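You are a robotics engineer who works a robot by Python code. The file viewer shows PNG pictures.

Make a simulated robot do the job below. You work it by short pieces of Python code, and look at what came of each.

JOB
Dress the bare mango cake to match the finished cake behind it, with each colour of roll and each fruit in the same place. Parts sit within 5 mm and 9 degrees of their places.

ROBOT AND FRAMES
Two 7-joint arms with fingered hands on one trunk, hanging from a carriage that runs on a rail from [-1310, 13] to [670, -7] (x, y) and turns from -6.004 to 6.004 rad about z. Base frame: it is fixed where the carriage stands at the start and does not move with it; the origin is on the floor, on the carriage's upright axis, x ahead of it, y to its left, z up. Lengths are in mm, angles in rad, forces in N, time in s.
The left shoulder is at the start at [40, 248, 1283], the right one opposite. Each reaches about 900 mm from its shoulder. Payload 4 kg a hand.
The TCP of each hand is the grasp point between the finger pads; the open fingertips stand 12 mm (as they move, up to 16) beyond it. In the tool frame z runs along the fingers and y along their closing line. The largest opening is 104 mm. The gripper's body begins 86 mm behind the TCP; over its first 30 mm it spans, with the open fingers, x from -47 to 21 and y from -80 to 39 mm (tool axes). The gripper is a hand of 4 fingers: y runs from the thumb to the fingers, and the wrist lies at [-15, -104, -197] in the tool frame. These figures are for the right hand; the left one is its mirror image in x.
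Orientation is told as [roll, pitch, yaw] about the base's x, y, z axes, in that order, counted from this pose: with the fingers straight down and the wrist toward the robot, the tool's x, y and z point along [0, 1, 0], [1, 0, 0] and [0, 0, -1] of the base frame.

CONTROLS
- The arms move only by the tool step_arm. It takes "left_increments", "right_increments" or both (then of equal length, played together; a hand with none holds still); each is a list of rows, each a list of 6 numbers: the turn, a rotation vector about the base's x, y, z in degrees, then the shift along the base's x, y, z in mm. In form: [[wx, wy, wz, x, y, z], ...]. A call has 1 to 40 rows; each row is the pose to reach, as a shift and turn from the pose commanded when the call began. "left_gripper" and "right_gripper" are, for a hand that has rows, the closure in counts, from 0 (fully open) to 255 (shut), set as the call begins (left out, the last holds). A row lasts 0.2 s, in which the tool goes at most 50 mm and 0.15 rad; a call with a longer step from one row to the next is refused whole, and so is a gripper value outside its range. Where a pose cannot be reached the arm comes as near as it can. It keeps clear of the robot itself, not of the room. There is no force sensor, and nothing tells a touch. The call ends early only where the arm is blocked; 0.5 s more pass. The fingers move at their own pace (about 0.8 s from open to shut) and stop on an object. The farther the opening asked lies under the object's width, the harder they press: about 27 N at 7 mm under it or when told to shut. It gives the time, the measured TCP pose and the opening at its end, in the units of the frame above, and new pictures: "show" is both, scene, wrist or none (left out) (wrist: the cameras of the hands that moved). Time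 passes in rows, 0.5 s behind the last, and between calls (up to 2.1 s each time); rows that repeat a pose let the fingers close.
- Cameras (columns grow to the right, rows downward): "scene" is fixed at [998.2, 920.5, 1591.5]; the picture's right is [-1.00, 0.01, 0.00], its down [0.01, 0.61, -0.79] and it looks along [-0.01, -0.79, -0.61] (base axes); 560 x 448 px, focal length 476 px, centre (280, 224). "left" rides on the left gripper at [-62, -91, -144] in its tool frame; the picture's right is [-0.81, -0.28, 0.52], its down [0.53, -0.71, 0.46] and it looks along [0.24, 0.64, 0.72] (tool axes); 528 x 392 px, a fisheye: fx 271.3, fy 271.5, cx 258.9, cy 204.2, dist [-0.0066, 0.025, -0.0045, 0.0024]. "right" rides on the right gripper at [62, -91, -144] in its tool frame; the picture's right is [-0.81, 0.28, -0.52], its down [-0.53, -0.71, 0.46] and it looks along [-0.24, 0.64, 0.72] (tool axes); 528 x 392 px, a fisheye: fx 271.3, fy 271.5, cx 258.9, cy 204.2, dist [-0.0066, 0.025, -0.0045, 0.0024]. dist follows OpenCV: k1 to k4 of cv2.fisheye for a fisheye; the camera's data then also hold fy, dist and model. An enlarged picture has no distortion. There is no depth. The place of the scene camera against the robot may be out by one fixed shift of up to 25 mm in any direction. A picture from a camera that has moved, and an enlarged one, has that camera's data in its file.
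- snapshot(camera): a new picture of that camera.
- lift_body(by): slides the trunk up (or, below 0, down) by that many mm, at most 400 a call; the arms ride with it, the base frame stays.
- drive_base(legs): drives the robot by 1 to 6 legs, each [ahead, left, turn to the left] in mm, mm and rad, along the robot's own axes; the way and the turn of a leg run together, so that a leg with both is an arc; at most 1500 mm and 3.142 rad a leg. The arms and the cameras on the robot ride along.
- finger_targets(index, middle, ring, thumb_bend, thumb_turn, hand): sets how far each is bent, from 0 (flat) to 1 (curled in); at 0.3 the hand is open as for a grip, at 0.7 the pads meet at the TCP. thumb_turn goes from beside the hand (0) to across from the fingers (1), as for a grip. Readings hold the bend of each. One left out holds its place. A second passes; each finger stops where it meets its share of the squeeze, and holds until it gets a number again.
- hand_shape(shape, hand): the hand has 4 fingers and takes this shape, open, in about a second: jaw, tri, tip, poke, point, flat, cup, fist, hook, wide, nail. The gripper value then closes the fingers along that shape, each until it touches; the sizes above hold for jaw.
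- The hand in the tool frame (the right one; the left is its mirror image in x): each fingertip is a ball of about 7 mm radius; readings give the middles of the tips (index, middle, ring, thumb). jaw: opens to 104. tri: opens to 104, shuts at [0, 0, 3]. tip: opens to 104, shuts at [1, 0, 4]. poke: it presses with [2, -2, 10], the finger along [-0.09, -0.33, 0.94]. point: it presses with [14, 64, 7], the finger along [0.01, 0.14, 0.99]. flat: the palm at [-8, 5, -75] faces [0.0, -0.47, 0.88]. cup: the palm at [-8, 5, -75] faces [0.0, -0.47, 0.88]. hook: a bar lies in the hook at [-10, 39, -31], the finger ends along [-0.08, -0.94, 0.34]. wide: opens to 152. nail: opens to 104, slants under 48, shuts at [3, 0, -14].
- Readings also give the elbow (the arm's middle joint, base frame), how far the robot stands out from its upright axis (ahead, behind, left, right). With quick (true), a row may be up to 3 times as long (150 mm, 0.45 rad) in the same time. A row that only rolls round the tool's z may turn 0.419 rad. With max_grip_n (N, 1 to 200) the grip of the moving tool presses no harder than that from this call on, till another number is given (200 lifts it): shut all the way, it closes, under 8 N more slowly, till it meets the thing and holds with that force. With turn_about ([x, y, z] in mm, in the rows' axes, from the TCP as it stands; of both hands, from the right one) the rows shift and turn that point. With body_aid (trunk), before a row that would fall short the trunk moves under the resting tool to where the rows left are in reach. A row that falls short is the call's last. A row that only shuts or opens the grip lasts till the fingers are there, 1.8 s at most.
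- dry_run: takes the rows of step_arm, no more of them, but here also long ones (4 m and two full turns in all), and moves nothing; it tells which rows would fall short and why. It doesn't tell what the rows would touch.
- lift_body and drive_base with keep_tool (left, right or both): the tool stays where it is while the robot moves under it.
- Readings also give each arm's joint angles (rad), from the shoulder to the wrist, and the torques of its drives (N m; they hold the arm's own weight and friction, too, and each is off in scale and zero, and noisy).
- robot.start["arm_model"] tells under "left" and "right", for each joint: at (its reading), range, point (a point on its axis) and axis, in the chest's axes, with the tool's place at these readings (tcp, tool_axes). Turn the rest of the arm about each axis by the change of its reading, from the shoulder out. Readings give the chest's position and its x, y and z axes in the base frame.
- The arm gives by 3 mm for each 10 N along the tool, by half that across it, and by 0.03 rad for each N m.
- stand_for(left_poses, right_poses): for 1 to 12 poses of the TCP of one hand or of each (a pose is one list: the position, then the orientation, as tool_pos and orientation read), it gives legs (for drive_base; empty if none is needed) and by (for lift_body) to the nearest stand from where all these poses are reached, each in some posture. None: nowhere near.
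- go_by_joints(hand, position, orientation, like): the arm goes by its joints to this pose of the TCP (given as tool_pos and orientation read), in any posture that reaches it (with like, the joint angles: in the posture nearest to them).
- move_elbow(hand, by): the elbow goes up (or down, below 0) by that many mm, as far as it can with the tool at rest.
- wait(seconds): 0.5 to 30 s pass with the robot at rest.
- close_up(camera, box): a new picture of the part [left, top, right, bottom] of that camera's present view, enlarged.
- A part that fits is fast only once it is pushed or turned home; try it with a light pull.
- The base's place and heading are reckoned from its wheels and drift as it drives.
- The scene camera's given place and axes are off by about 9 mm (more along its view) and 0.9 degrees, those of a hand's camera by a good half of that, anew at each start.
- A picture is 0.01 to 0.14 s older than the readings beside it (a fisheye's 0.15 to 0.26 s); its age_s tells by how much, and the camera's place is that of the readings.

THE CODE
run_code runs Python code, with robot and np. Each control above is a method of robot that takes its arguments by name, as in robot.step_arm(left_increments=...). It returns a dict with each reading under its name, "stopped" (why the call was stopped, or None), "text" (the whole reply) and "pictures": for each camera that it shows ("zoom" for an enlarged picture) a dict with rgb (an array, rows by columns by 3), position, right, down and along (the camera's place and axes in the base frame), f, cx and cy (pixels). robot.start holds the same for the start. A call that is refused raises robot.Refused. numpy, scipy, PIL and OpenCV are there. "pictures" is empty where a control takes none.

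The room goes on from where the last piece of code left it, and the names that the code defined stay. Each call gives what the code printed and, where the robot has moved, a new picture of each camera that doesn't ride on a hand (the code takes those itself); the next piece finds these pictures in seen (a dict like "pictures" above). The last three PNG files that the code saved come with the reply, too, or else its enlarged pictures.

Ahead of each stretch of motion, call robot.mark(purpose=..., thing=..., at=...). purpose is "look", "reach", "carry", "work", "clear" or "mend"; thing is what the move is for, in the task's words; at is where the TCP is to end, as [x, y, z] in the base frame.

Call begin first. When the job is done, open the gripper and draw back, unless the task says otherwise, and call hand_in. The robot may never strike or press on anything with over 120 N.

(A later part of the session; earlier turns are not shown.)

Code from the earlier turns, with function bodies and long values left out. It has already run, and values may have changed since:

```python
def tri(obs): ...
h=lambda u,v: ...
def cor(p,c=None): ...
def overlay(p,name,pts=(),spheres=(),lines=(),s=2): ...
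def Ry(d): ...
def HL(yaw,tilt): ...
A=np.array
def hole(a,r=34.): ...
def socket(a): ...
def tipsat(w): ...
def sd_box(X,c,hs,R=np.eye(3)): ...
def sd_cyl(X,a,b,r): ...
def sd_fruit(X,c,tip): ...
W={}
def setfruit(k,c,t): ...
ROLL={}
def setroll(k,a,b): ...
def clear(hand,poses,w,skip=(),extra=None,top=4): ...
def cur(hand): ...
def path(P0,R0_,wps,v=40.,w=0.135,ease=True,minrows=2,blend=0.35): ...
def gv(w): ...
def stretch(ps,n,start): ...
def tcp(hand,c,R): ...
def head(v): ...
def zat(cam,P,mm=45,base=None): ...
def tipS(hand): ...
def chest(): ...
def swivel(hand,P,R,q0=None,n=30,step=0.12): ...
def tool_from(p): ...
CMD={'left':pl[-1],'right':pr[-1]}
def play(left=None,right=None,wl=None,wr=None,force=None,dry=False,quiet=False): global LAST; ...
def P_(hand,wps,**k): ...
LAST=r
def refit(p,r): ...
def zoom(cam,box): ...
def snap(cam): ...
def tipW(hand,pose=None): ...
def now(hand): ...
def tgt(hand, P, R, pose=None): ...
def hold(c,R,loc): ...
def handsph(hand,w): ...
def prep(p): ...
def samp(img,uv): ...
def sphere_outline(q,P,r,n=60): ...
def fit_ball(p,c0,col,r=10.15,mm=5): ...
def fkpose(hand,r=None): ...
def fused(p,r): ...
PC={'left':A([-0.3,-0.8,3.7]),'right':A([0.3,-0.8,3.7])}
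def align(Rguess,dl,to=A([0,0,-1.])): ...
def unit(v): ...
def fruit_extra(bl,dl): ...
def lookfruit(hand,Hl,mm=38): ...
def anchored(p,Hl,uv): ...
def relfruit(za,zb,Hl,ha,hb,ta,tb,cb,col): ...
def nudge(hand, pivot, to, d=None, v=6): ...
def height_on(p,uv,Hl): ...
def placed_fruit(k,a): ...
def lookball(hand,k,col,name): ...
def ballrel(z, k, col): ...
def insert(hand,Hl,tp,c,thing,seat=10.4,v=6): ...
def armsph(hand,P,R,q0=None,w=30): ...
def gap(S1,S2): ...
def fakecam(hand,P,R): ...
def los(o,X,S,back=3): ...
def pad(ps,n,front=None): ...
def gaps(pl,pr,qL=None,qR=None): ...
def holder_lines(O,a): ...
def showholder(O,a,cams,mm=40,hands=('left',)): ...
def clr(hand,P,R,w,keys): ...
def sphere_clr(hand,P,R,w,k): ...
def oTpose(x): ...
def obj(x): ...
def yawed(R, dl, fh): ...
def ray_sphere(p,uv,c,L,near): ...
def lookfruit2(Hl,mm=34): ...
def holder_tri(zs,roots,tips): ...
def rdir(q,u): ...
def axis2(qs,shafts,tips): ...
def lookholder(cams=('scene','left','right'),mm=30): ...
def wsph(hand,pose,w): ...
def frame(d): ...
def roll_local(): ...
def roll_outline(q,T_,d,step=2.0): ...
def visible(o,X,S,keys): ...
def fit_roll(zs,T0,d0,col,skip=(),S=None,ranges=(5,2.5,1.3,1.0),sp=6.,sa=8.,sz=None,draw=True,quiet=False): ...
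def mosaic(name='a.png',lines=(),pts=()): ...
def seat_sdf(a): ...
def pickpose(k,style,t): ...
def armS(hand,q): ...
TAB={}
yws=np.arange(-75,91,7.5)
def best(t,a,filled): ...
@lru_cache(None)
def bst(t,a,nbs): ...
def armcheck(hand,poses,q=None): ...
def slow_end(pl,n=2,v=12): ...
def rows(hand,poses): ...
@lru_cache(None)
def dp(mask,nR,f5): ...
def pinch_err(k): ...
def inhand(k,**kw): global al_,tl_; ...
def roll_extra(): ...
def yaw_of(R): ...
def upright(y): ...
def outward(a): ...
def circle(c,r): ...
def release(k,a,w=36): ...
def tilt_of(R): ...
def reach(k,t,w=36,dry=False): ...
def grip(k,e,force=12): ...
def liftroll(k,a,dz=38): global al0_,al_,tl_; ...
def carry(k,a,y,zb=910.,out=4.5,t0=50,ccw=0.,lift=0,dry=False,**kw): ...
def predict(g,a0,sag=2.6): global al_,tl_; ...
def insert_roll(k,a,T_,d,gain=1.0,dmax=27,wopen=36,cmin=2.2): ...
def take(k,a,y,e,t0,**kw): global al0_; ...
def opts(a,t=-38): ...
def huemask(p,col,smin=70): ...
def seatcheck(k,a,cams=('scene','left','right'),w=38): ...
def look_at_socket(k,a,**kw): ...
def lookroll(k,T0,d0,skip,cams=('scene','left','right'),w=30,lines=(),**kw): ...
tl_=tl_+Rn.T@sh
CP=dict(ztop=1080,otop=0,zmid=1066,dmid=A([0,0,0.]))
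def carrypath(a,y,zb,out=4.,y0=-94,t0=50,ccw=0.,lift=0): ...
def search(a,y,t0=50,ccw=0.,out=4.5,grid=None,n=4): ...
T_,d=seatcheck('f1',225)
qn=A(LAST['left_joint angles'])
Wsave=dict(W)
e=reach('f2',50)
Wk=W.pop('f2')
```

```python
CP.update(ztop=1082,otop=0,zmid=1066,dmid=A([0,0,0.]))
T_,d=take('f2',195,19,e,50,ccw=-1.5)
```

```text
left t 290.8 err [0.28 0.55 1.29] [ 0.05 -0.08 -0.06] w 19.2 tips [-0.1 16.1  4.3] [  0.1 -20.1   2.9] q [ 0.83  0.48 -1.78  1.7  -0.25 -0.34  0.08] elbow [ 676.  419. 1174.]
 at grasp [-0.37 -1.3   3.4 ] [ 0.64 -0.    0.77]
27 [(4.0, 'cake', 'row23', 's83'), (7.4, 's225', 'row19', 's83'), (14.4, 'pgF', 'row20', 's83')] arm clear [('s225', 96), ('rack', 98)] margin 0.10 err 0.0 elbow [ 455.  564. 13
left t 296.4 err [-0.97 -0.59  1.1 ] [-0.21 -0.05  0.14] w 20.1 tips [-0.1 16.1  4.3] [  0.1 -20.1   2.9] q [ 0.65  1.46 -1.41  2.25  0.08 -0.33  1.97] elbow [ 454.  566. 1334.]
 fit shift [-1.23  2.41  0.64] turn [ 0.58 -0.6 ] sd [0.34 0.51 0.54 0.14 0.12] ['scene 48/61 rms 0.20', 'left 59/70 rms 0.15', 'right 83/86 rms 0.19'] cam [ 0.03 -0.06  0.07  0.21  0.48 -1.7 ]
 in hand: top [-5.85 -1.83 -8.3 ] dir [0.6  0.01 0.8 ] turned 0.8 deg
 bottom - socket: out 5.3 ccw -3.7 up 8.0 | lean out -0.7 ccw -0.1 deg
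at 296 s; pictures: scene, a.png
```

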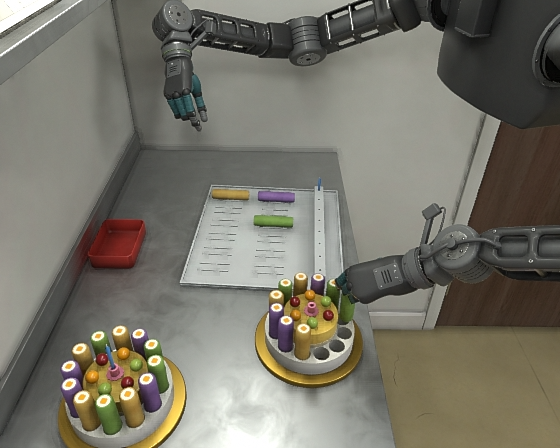

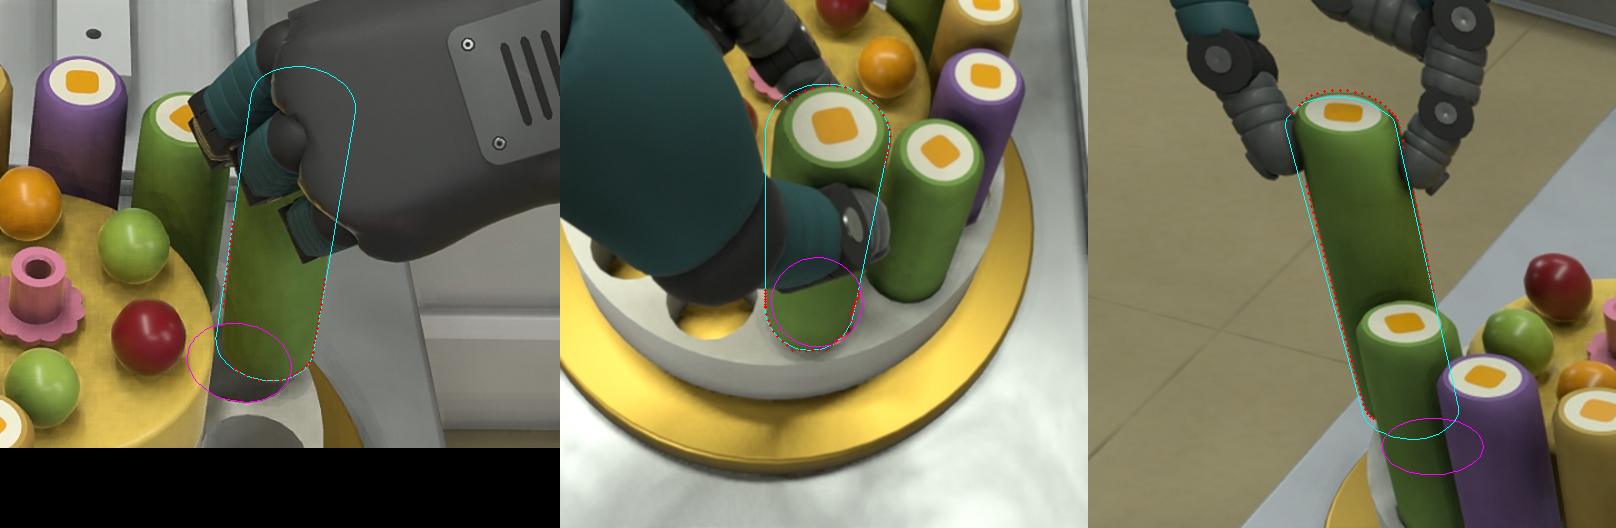

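```python
T_,d=insert_roll('f2',195,T_,d)
```

```text
depth 21 [(2.4, 'pgF', 'row0', 's0'), (14.6, 's225', 'row0', 's0')]
left t 298.4 err [-0.31 -0.3  -0.44] [ 0.04 -0.08  0.25] w 20.1 tips [-0.1 16.1  4.3] [  0.1 -20.1   2.9] q [ 0.6   1.39 -1.4   2.17  0.03 -0.32  2.  ] elbow [ 467.  562. 1315.]
 fit shift [-0.11 -0.35 -0.8 ] turn [-0.71 -0.65] sd [0.58 0.61 0.87 0.6  0.39] ['scene 5/5 rms 0.26', 'left 30/32 rms 0.27', 'right 30/31 rms 0.20'] cam [ 0.04  0.01  0.42  0.13  0.8  -0.74]
 now: top off [ 0.54 -0.04] depth 22.3 lean 1.1
at 298 s; pictures: scene, a.png
```

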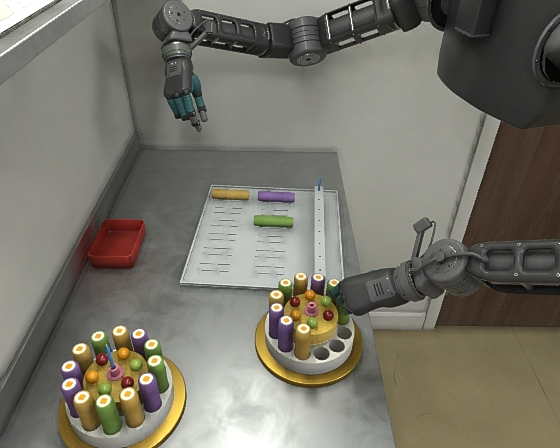

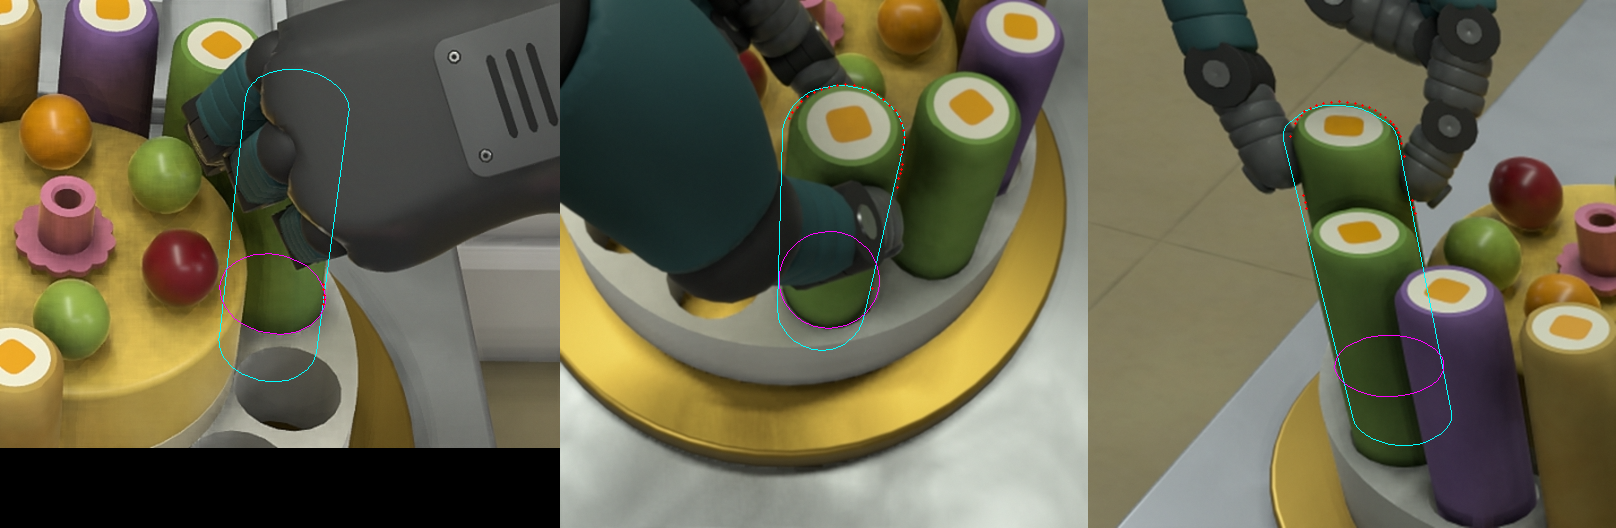

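```python
release('f2',195); T_,d=seatcheck('f2',195); assert abs(T_[2]-socket(195)[2]-67.8)<2.5
def reachpath(k,t):
    pk=pickpose(k,'I',t); Pc,Rc=CMD['left']; y0=yaw_of(Rc); t0=tilt_of(Rc); y1=yaw_of(pk[1])
    up=Pc+[0,0,42]; pre=pk[0]+[-6,0,75]; mid=(up+pre)/2; mid[2]=1025
    return P_('left',[(up,Rc),(mid,HL((y0+y1)/2,(t0+t)/2)),(pre,HL(y1+0.04*(y0-y1),t-4)),(pk[0]+[0,0,30],pk[1]),pk],w=0.14,v=38),pk
def virtual(k,t,a,ys,ccw=0.):
    rp,pk=reachpath(k,t); keep=CMD['left']; Wk=W.pop(k); print('reach',clear('left',rp,39,top=3))
    for y in ys:
        CMD['left']=pk; predict(PC['left'].copy(),pk[1].T@unit(ROLL[k][1]-ROLL[k][0])); pl,hv=carrypath(a,y,910,4.5,t0=t,ccw=ccw,lift=36)
        c=clear('left',pl[2:],25,extra=roll_extra(),skip=('cake',),top=2); ins=hold(socket(a)+[0,0,78],hv[1],tl_); CMD['left']=keep
        s=armcheck('left',rp+pl+[ins]); allp=rp[1::2]+[pk]+pl[1::2]+[hv,ins]
        print(y,c,clear('left',[ins],39,top=1),s[9:],'|',play(left=allp,dry=True)['text'].split('\n')[0][:160])
    W[k]=Wk
virtual('f5',31,165,(-20,0,15,25),ccw=-1.5)
```

```text
left t 299.7 err [-0.11 -0.4  -0.14] [ 0.04 -0.08  0.25] w 38.3 tips [-0.1 26.5  4.5] [ -0.2 -25.5   2.4] q [ 0.6   1.39 -1.4   2.17  0.03 -0.33  2.  ] elbow [ 467.  562. 1315.]
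 fit shift [-0.42 -0.48 -0.59] turn [ 0.27 -0.25] sd [0.58 0.6  0.92 0.71 1.16] ['scene 5/5 rms 0.13', 'left 27/27 rms 0.16', 'right 33/33 rms 0.27'] cam [ 0.01  0.    0.29  0.13  0.11 -0.6 ]
 socket 195 top over ring 67.4 off [-0.49 -0.53] lean 0.4
reach [(5.6, 'floor', 'row20', 's0'), (8.8, 's195', 'row0', 's1'), (11.3, 'candle', 'row20', 's50')]
-20 [(8.5, 's195', 'row16', 's82'), (14.1, 'prT', 'row18', 's80')] [(5.0, 'prT', 'row0', 's0')]  [('rack', 111), ('candle', 116)] margin 0.16 err 0.0 elbow [ 529.  552. 1277.] q [ 0.78  1.17 -1.43  1.51  2.7  -0.89 -0.82] | every row is in reach
0 [(8.5, 's195', 'row17', 's82'), (14.1, 'prT', 'row19', 's80')] [(2.2, 'prT', 'row0', 's0')]  [('rack', 111), ('candle', 116)] margin 0.00 err 9.2 elbow [ 473.  556. 1287.] q [ 0.42  1.31 -1.15  1.74  2.86 -0.53 -0.85] | every row is in reach
15 [(8.5, 's195', 'row18', 's82'), (14.1, 'prT', 'row20', 's80')] [(3.5, 'prT', 'row0', 's0')]  [('rack', 111), ('candle', 116)] margin 0.00 err 161.9 elbow [ 419.  539. 1266.] q [-0.22  1.26 -0.51  1.89  2.76 -0.27 -0.76] | every row is in reach
25 [(8.5, 's195', 'row18', 's82'), (14.1, 'prT', 'row20', 's80')] [(5.7, 'prT', 'row0', 's0')]  [('rack', 111), ('candle', 116)] margin 0.00 err 319.7 elbow [ 347.  522. 1298.] q [ 2.2   1.97 -2.57  2.2  -0.4   0.04  2.37] | every row is in reach
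at 300 s; pictures: scene, a.png
```

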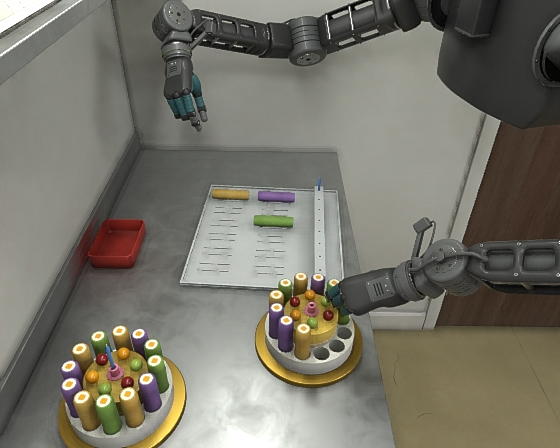

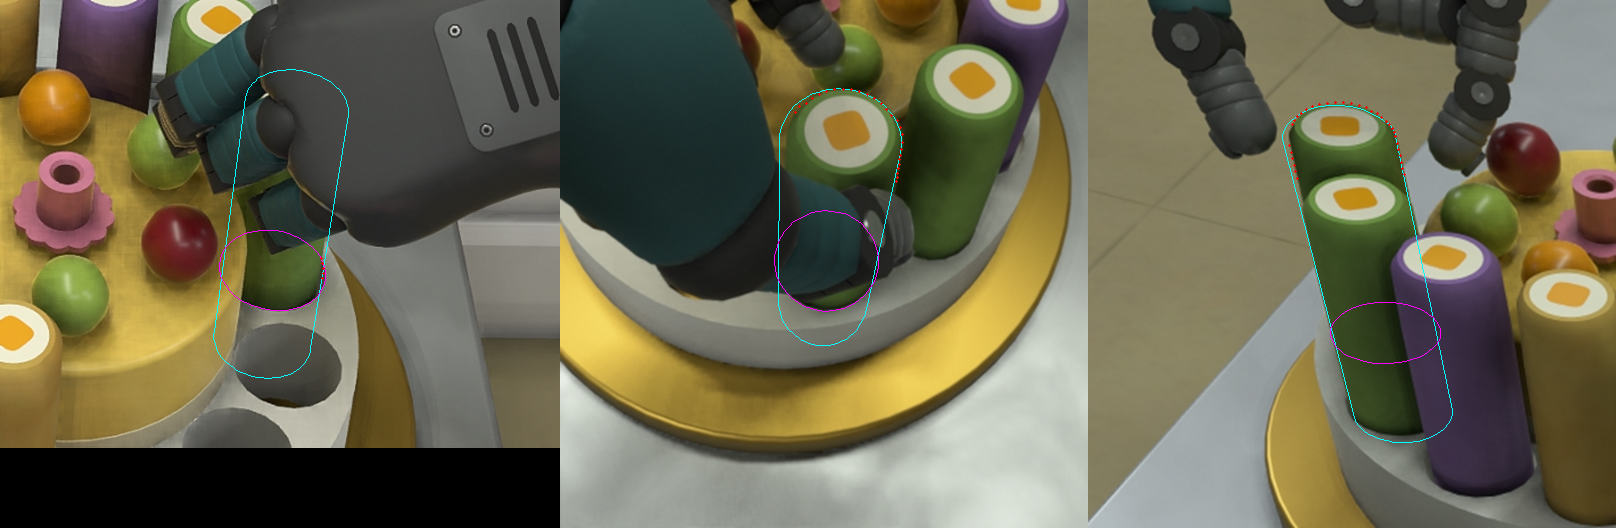

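```python
e=reach('f5',31)
```

```text
25 [(2.9, 'f5', 'row24', 's1'), (4.3, 'floor', 'row24', 's0'), (8.9, 's195', 'row0', 's1'), (10.6, 'candle', 'row24', 's50')] arm clear [('rack', 109), ('candle', 115)] margin 0.22 err 0.0 elbow [ 770.  272
left t 305.2 err [0.23 0.26 3.47] [ 0.15  0.45 -0.05] w 38.3 tips [-0.1 26.5  4.5] [ -0.2 -25.5   2.4] q [ 0.98 -0.03 -1.87  1.4   0.53 -0.5  -0.14] elbow [ 763.  274. 1192.]
pinch err along/side/up [0.14 0.63 0.87]
at 305 s; pictures: scene, b.png
```

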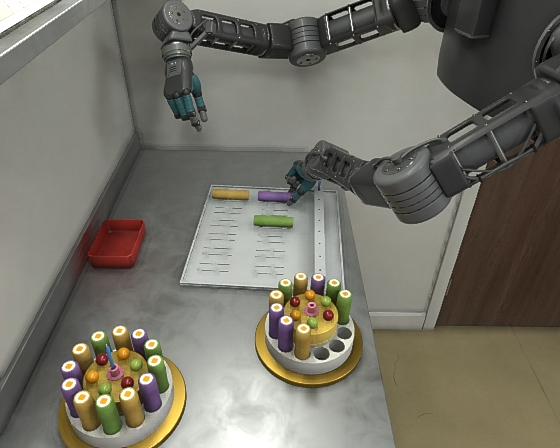

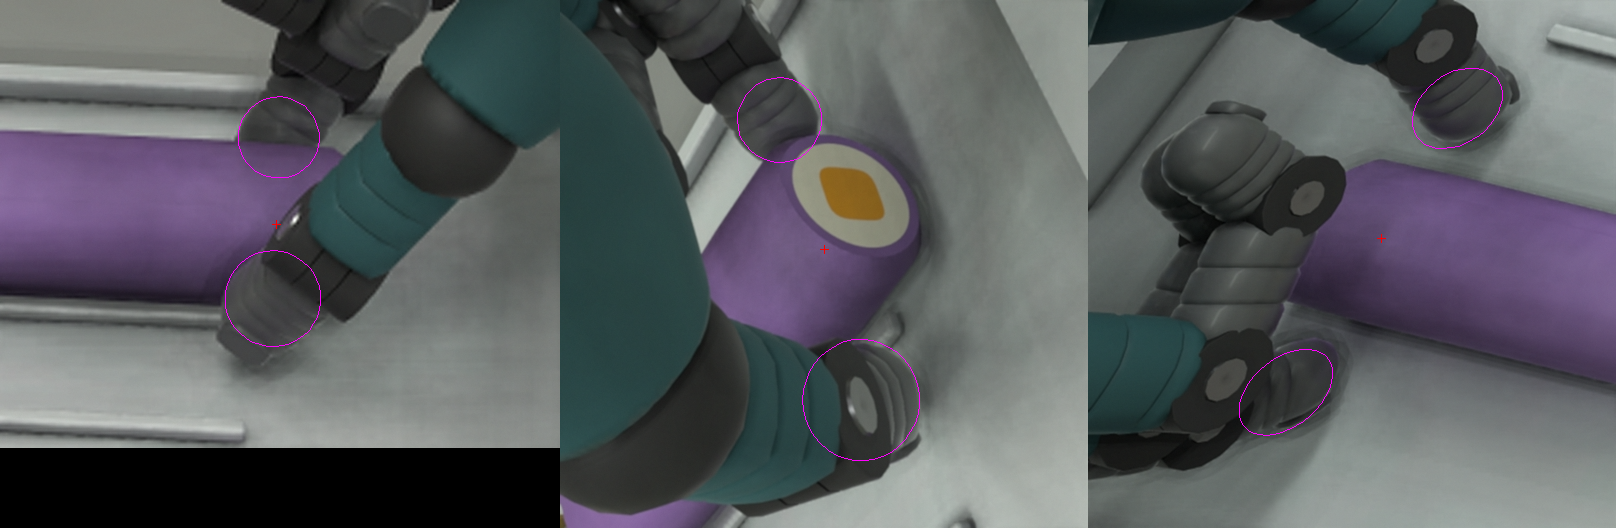

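```python
T_,d=take('f5',165,-20,e,31,ccw=-1.5)
```

```text
left t 306.7 err [0.03 0.76 0.77] [ 0.15  0.45 -0.05] w 26.1 tips [-0.2 19.3  3. ] [ -0.3 -18.    3.1] q [ 0.98 -0.03 -1.87  1.4   0.53 -0.5  -0.14] elbow [ 763.  274. 1192.]
 at grasp [-0.67  1.35  3.64] [0.86 0.   0.51]
26 [(4.0, 'cake', 'row22', 's83'), (6.5, 's195', 'row18', 's83'), (13.4, 'prT', 'row19', 's83')] arm clear [('rack', 127), ('candle', 128)] margin 0.26 err 0.0 elbow [ 506.  554
left t 312.1 err [-0.16  2.48  0.14] [ 0.01  0.21 -0.11] w 25.8 tips [-0.2 19.3  3. ] [  0.9 -16.7   2.4] q [ 0.74  1.24 -1.34  1.58  2.66 -0.91 -0.73] elbow [ 511.  558. 1288.]
 fit shift [ 0.9   0.12 -0.1 ] turn [ 1.01 -1.02] sd [0.32 0.66 0.64 0.18 0.26] ['scene 23/30 rms 0.17', 'left 71/75 rms 0.20', 'right 39/73 rms 0.07'] cam [-0.09  0.02  0.08  0.44 -0.29 -2.  ]
 in hand: top [-10.49   1.97  -3.08] dir [0.84 0.01 0.54] turned 1.4 deg
 bottom - socket: out 3.3 ccw -5.6 up 5.8 | lean out -0.6 ccw -1.1 deg
at 312 s; pictures: scene, a.png
```

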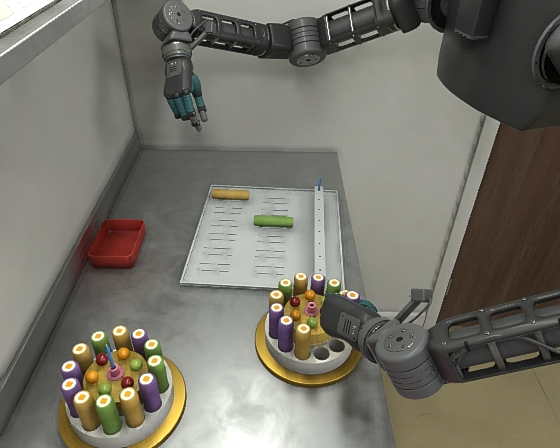

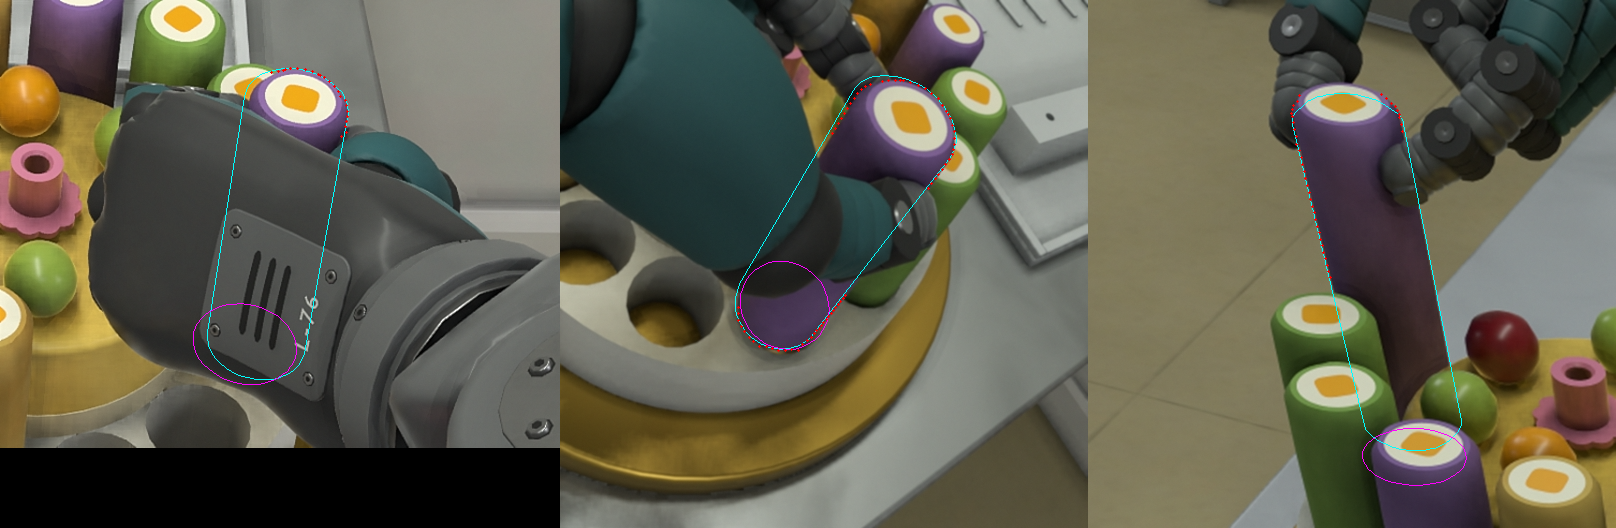

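```python
zs,qs,obs,T_,d=fit_roll.last
overlay(zs[1],'a.png',lines=[roll_outline(qs[1],T_,d)[3]]+[circle(socket(a),15) for a in(165,135,105)])
```

```text
at 312 s; pictures: a.png
```

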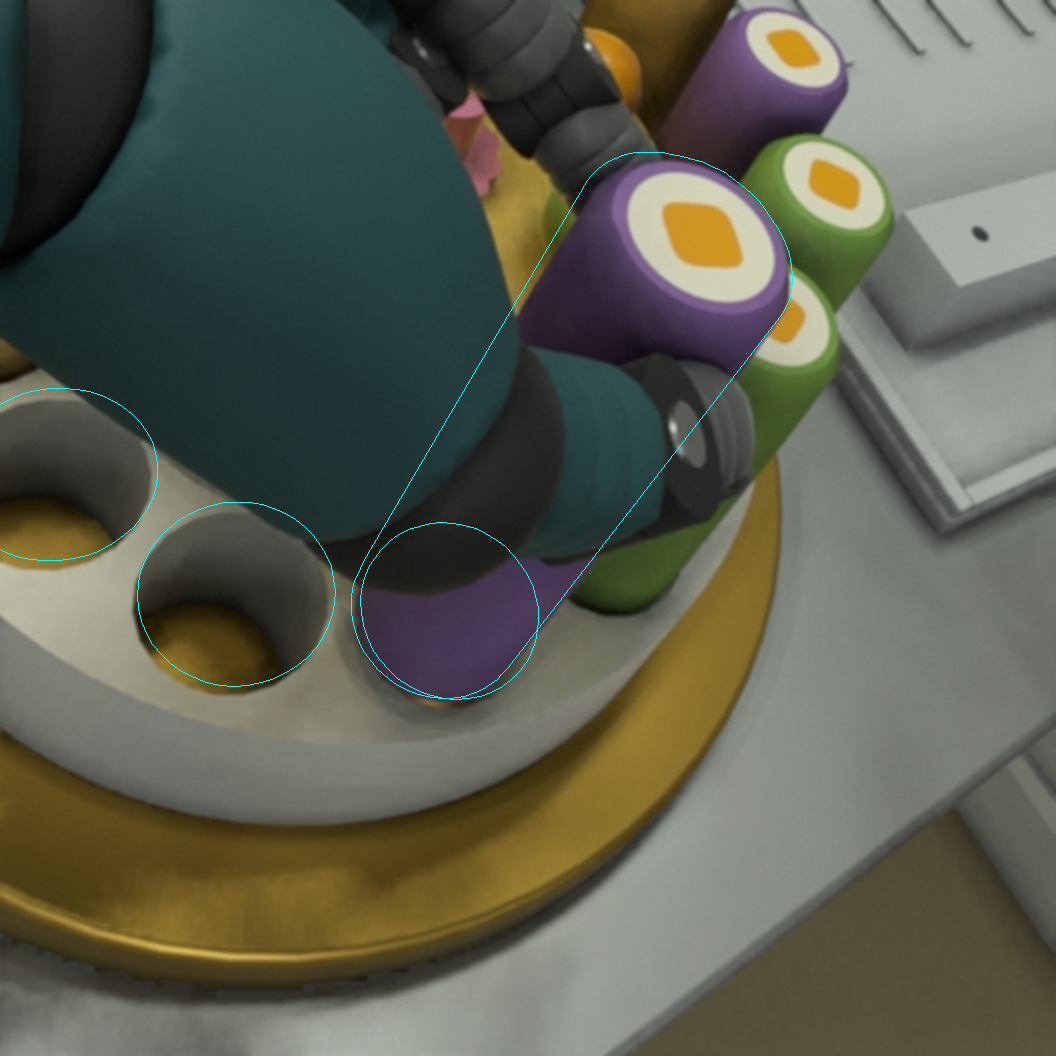

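```python
o=outward(165); Pn,Rn=now('left'); sh=-0.7*o+0.9*np.cross([0,0,1],o); T_=T_+sh; tl_=tl_+Rn.T@sh
T_,d=insert_roll('f5',165,T_,d)
```

```text
depth 26 [(2.2, 'prT', 'row0', 's12'), (7.5, 'cake', 'row0', 's42')]
left t 314.2 err [0.49 0.76 0.58] [ 0.06 -0.16  0.01] w 14.8 tips [-2.5  6.7  0.9] [-1.9 -6.   0.3] q [ 0.61  1.15 -1.22  1.49  2.61 -0.94 -0.75] elbow [ 518.  548. 1257.]
 fit shift [0.07 0.03 0.01] turn [ 0.08 -0.05] sd [1.2  1.46 5.   1.2  1.41] [None, 'left 2/44 rms 0.05', None] cam [ 0.    0.   -0.01 -0.01  0.    0.  ]
 now: top off [ 0.06 -1.09] depth 25.1 lean 0.4
at 314 s; pictures: scene, a.png
```

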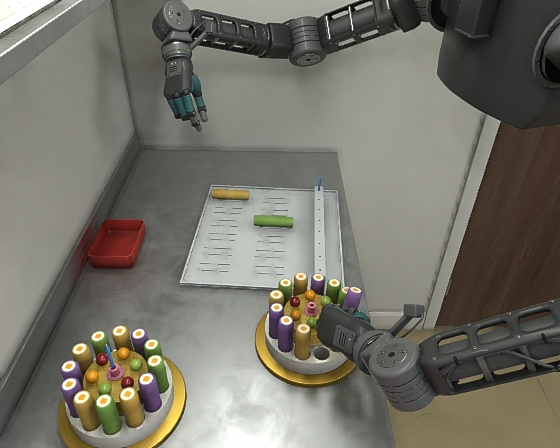

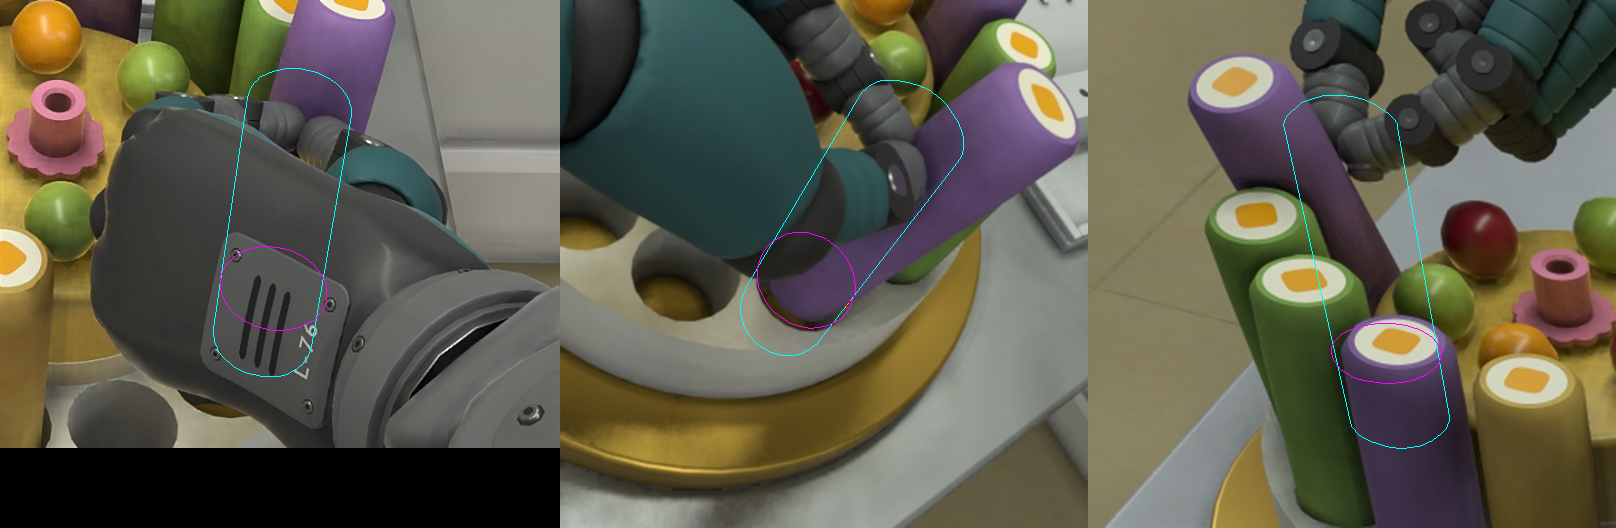

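```python
zs=[zat(c,socket(165)+[-12,-10,50],70) for c in('scene','left','right')]
for z,n in zip(zs,'abc'): overlay(z,n+'.png',lines=[circle(socket(165),15)])
print(robot.snapshot(camera='scene')['text'][:200])
```

```text
taken
at 314 s; pictures: a.png, b.png, c.png
```

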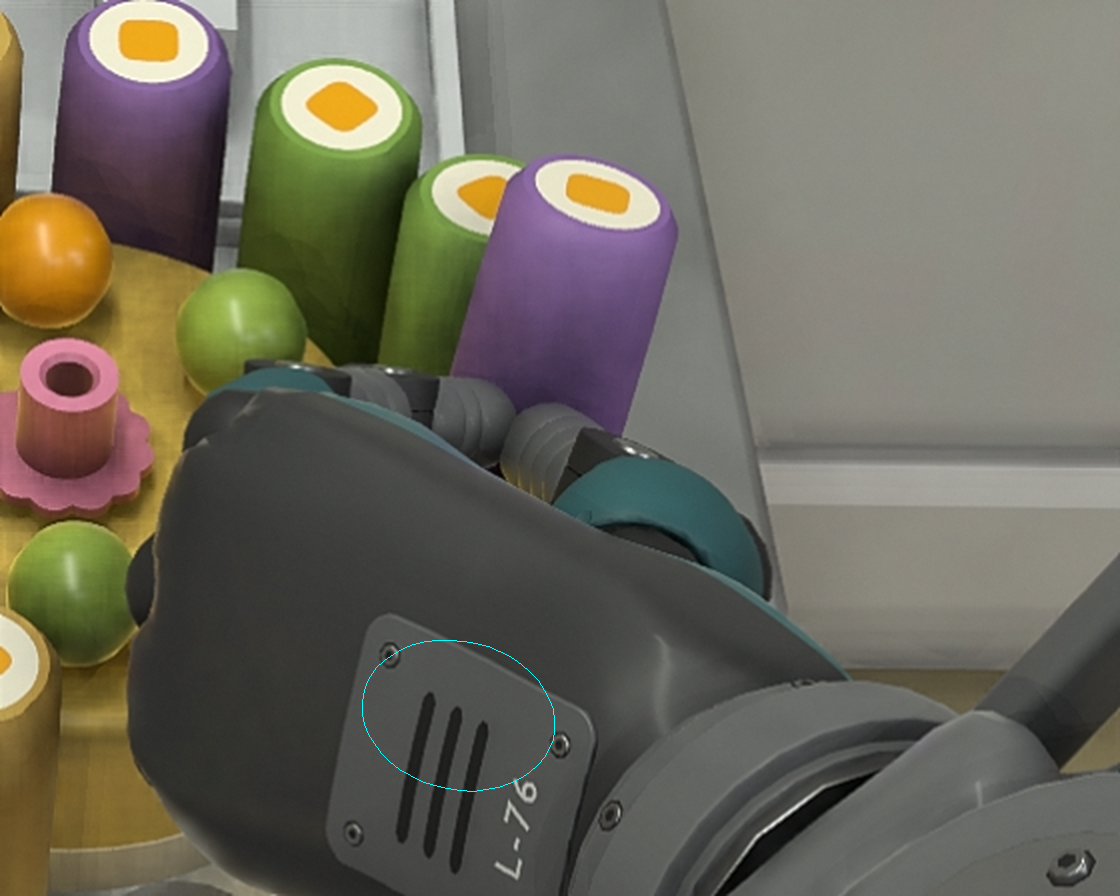

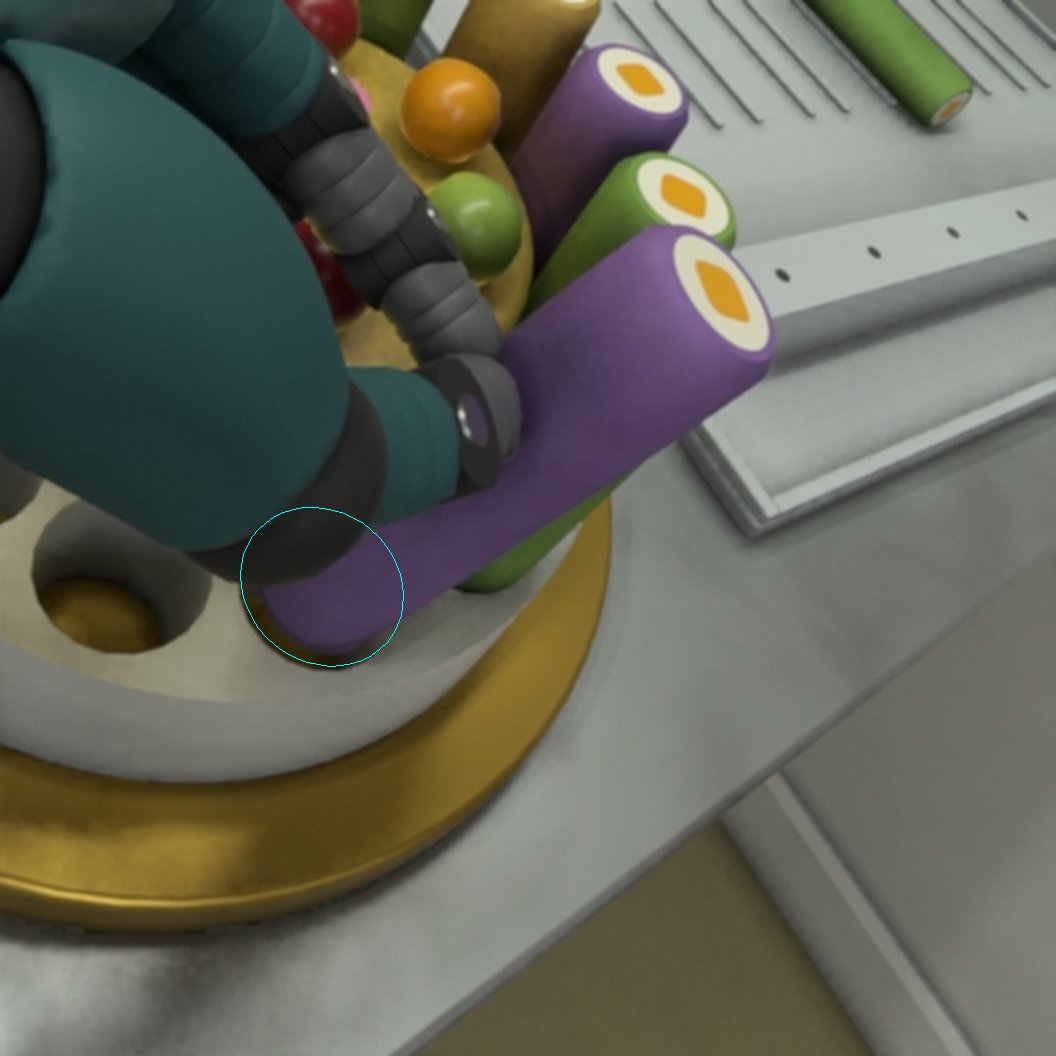

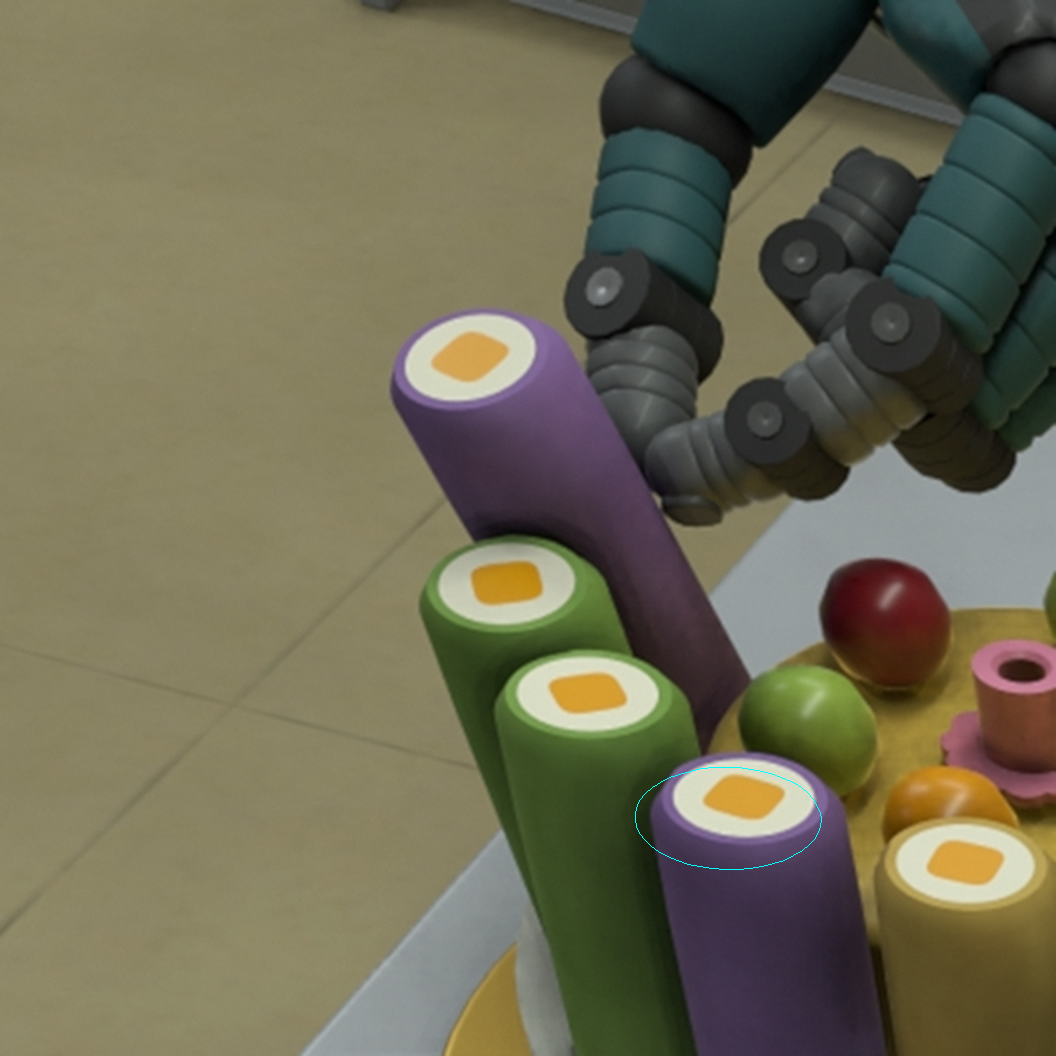

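```python
Tq,er=tri([(cor(z),*h(*u)) for z,u in zip(zs,[(597,194),(721,292),(470,357)])]); print(Tq,er,Tq-socket(165))
dq=unit(socket(165)+[0,0,-1]-Tq); print(dq,np.linalg.norm(socket(165)-Tq))
S=np.vstack([wsph('left',now('left'),3),wsph('right',now('right'),30)])
Tq,dq=fit_roll(zs,Tq,dq,'P',skip=('rhand',),S=S,ranges=(3,2,1.2,1.0),sp=2,sa=4); mosaic('a.png',lines=[circle(socket(165),15)])
Bq=Tq+100*dq; print('top',Tq,'foot - socket',Bq-socket(165),'lean %.1f toward %.1f'%(np.degrees(np.arccos(-dq[2])),head(-dq)))
t=tipW('left'); 
for n_,p in(('index',t[0]),('thumb',t[3])):
    s=(p-Tq)@dq; r_=p-Tq-s*dq; print(n_,p,'s %.1f dist %.1f'%(s,np.linalg.norm(r_)),r_)
Tg,dg=fit_roll(zs,socket(195)+[0,0,67.6],A([0,0,-1.]),'G',skip=('rhand','s195'),S=S,ranges=(3,2,1.2),sp=2,sa=2); mosaic('b.png')
print('green top',Tg-socket(195),dg); p=Tg+2.4*dg; s=(p-Tq)@dq; print('axis gap',np.linalg.norm(p-Tq-s*dq),s,p-Tq-s*dq)
print(LAST['text'][:1500])
```

```text
[836.83 318.24 994.62] [0.0, 0.3, 0.2] [-14.51 -22.43  91.39]
[ 0.15  0.23 -0.96] 95.21611150196573
 fit shift [ 0.59 -0.95 -1.7 ] turn [1.36 1.6 ] sd [0.3  0.62 0.57 0.22 0.53] ['scene 45/53 rms 0.47', 'left 73/86 rms 0.11', 'right 38/59 rms 0.31'] cam [ 0.11  0.02  0.03 -0.25  0.67 -1.35]
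top [837.16 317.69 992.97] foot - socket [ 2.89 -2.73 -6.69] lean 15.4 toward -130.1
index [855.6  339.9  969.21] s 30.6 dist 21.5 [13.22 16.03  5.7 ]
thumb [843.95 345.03 969.13] s 29.7 dist 21.9 [ 1.72 21.33  4.78]
 fit shift [-2.38 -2.69 -0.46] turn [1.14 0.5 ] sd [0.32 0.85 0.88 0.74 1.33] ['scene 16/48 rms 0.05', 'left 18/68 rms 0.29', 'right 24/60 rms 0.23'] cam [-0.04  0.01 -0.24 -0.19 -2.4   0.61]
green top [-2.62 -2.55 67.14] [ 0.02 -0.01 -1.  ]
axis gap 20.187624407684982 23.32289804208727 [  7.72 -18.48  -2.52]
t: 314.2
left_tool_pos: [850.4, 343.9, 967.7]
left_orientation: [-1.001, 0.007, -0.349]
left_width: 14.8
left_shape: tip
left_bend: [0.71, 1.0, 1.0, 0.67, 1.0]
left_fingertips: [[-2.5, 6.7, 0.9], [9.0, -1.7, -59.1], [24.9, -4.1, -66.5], [-1.9, -6.0, 0.3]]
left_joint angles: [0.611, 1.15, -1.222, 1.487, 2.609, -0.944, -0.75]
left_joint torques: [9.48, 9.31, 7.55, 2.79, 0.76, -0.56, 0.05]
left_elbow: [518.1, 548.1, 1257.3]
right_tool_pos: [1148.8, -60.4, 1141.3]
right_orientation: [0.348, 0.0, 1.399]
right_width: 27.8
right_shape: tip
right_bend: [0.58, 0.93, 0.95, 0.59, 1.0]
right_fingertips: [[0.4, 22.3, 4.0], [-8.6, -2.5, -47.2], [-25.6, -7.4, -55.4], [0.3, -22.4, 3.0]]
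right_joint angles: [0.948, 0.588, -0.602, 1.218, 1.552, -1.614, -0.632]
right_joint torques: [19.14, 3.25, 6.18, 5.89, 0.98, 0.3, -0.25]
right_elbow: [902.4, -329.7, 1239.7]
left joints allow a turn about the tool's z of: [1.396, -3.316]
trunk travel left (down, up): [-505.0, 258.0]
robot x, y, heading: [523.5, -7.1, 0.267]
stands out: [668.0, 94.0, 602.0, 493.0]
chest position: [523.8, -4.1, 1382.1]
chest axes: [[0.9652, 0.2617, 0.0], [-0.2617, 0.9652, 0.0002], [0.0001, -0.0002, 1.0]]
at 314 s; pictures: a.png, b.png
```

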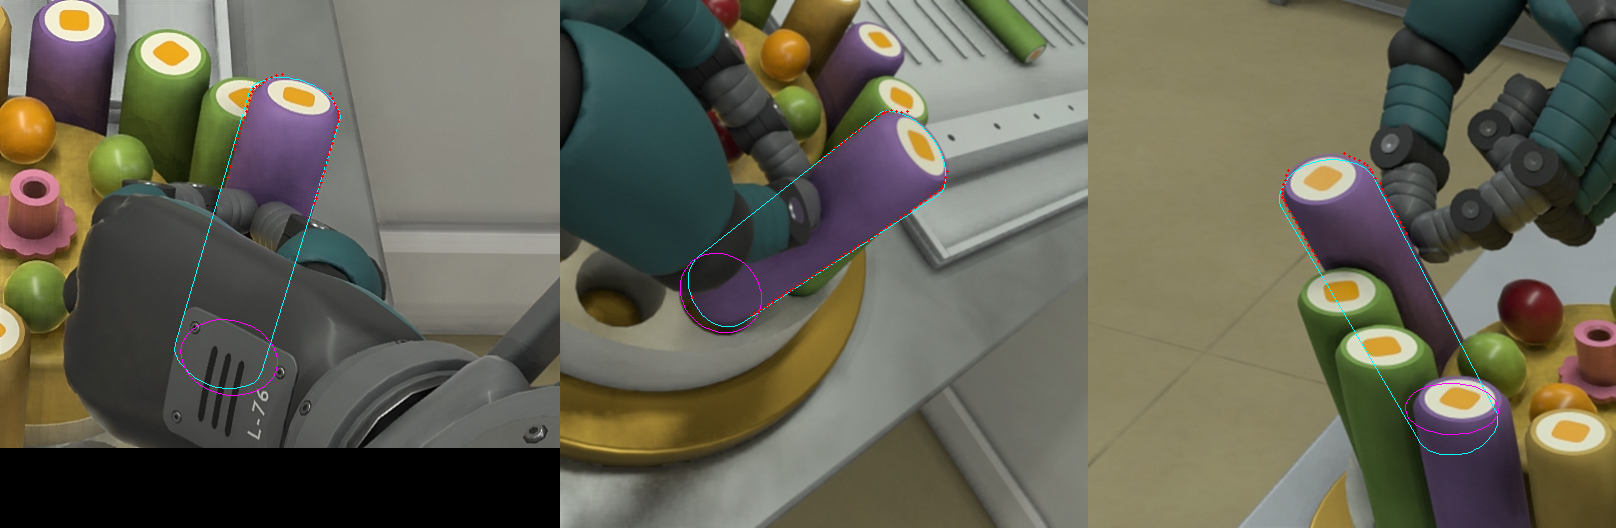

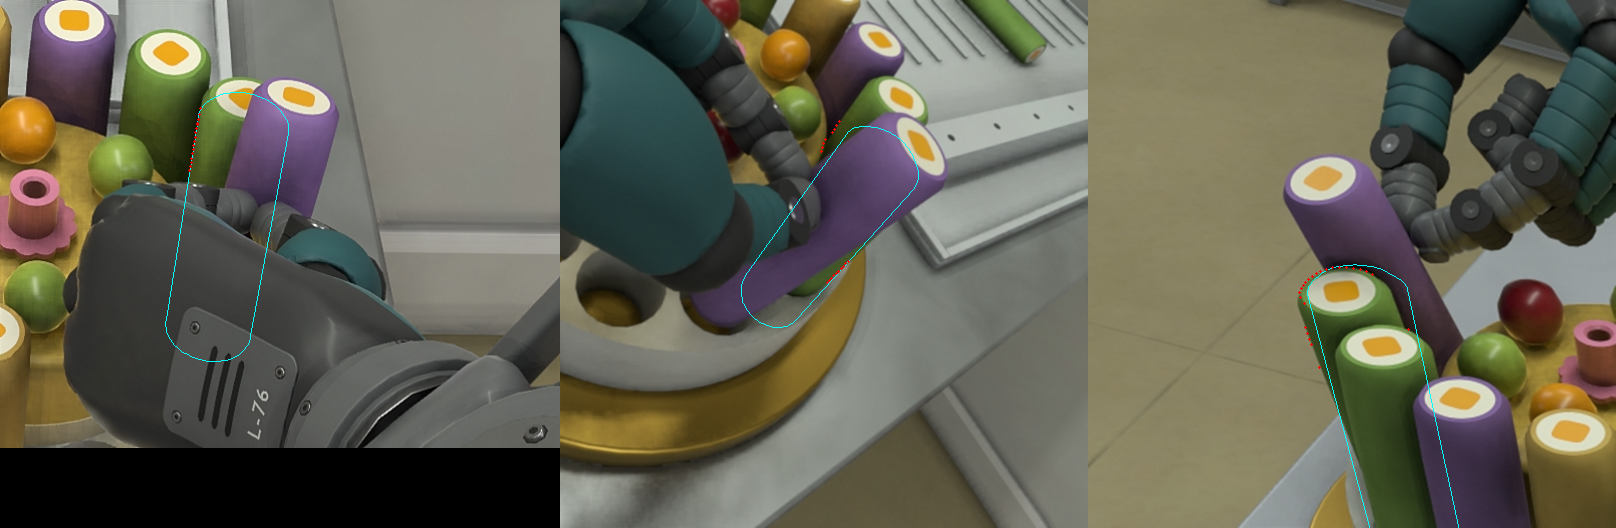

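```python
Pc,Rc=CMD['left']; bk=A([np.cos(np.radians(62)),np.sin(np.radians(62)),0])
pl=P_('left',[(Pc+10*bk+[0,0,2],Rc)],v=2.5); print(len(pl),clear('left',pl+[(Pc+21*bk+[0,0,4],Rc)],6))
robot.mark(purpose='mend',thing='purple roll',at=[float(x) for x in Pc+10*bk+[0,0,2]])
play(left=pl+[pl[-1]])
zs=[zat(c,socket(165)+[-8,-6,50],70) for c in('scene','left','right')]
for z,n in zip(zs,'abc'): overlay(z,n+'.png',lines=[circle(socket(165),15),roll_outline(cor(z),Tq,dq)[3]])
```

```text
6 [(7.4, 'cake', 'row0', 's42'), (7.9, 's75', 'row6', 's28'), (8.5, 'prT', 'row1', 's10'), (10.0, 's195', 'row0', 's0')]
left t 316.1 err [-1.3   0.43  1.08] [ 0.06 -0.16  0.01] w 0.3 tips [-2.1  4.4  3.1] [ 1.2 -4.4  3.3] q [ 0.62  1.14 -1.21  1.46  2.61 -0.97 -0.75] elbow [ 520.  544. 1257.]
at 316 s; pictures: scene, a.png, b.png, c.png
```

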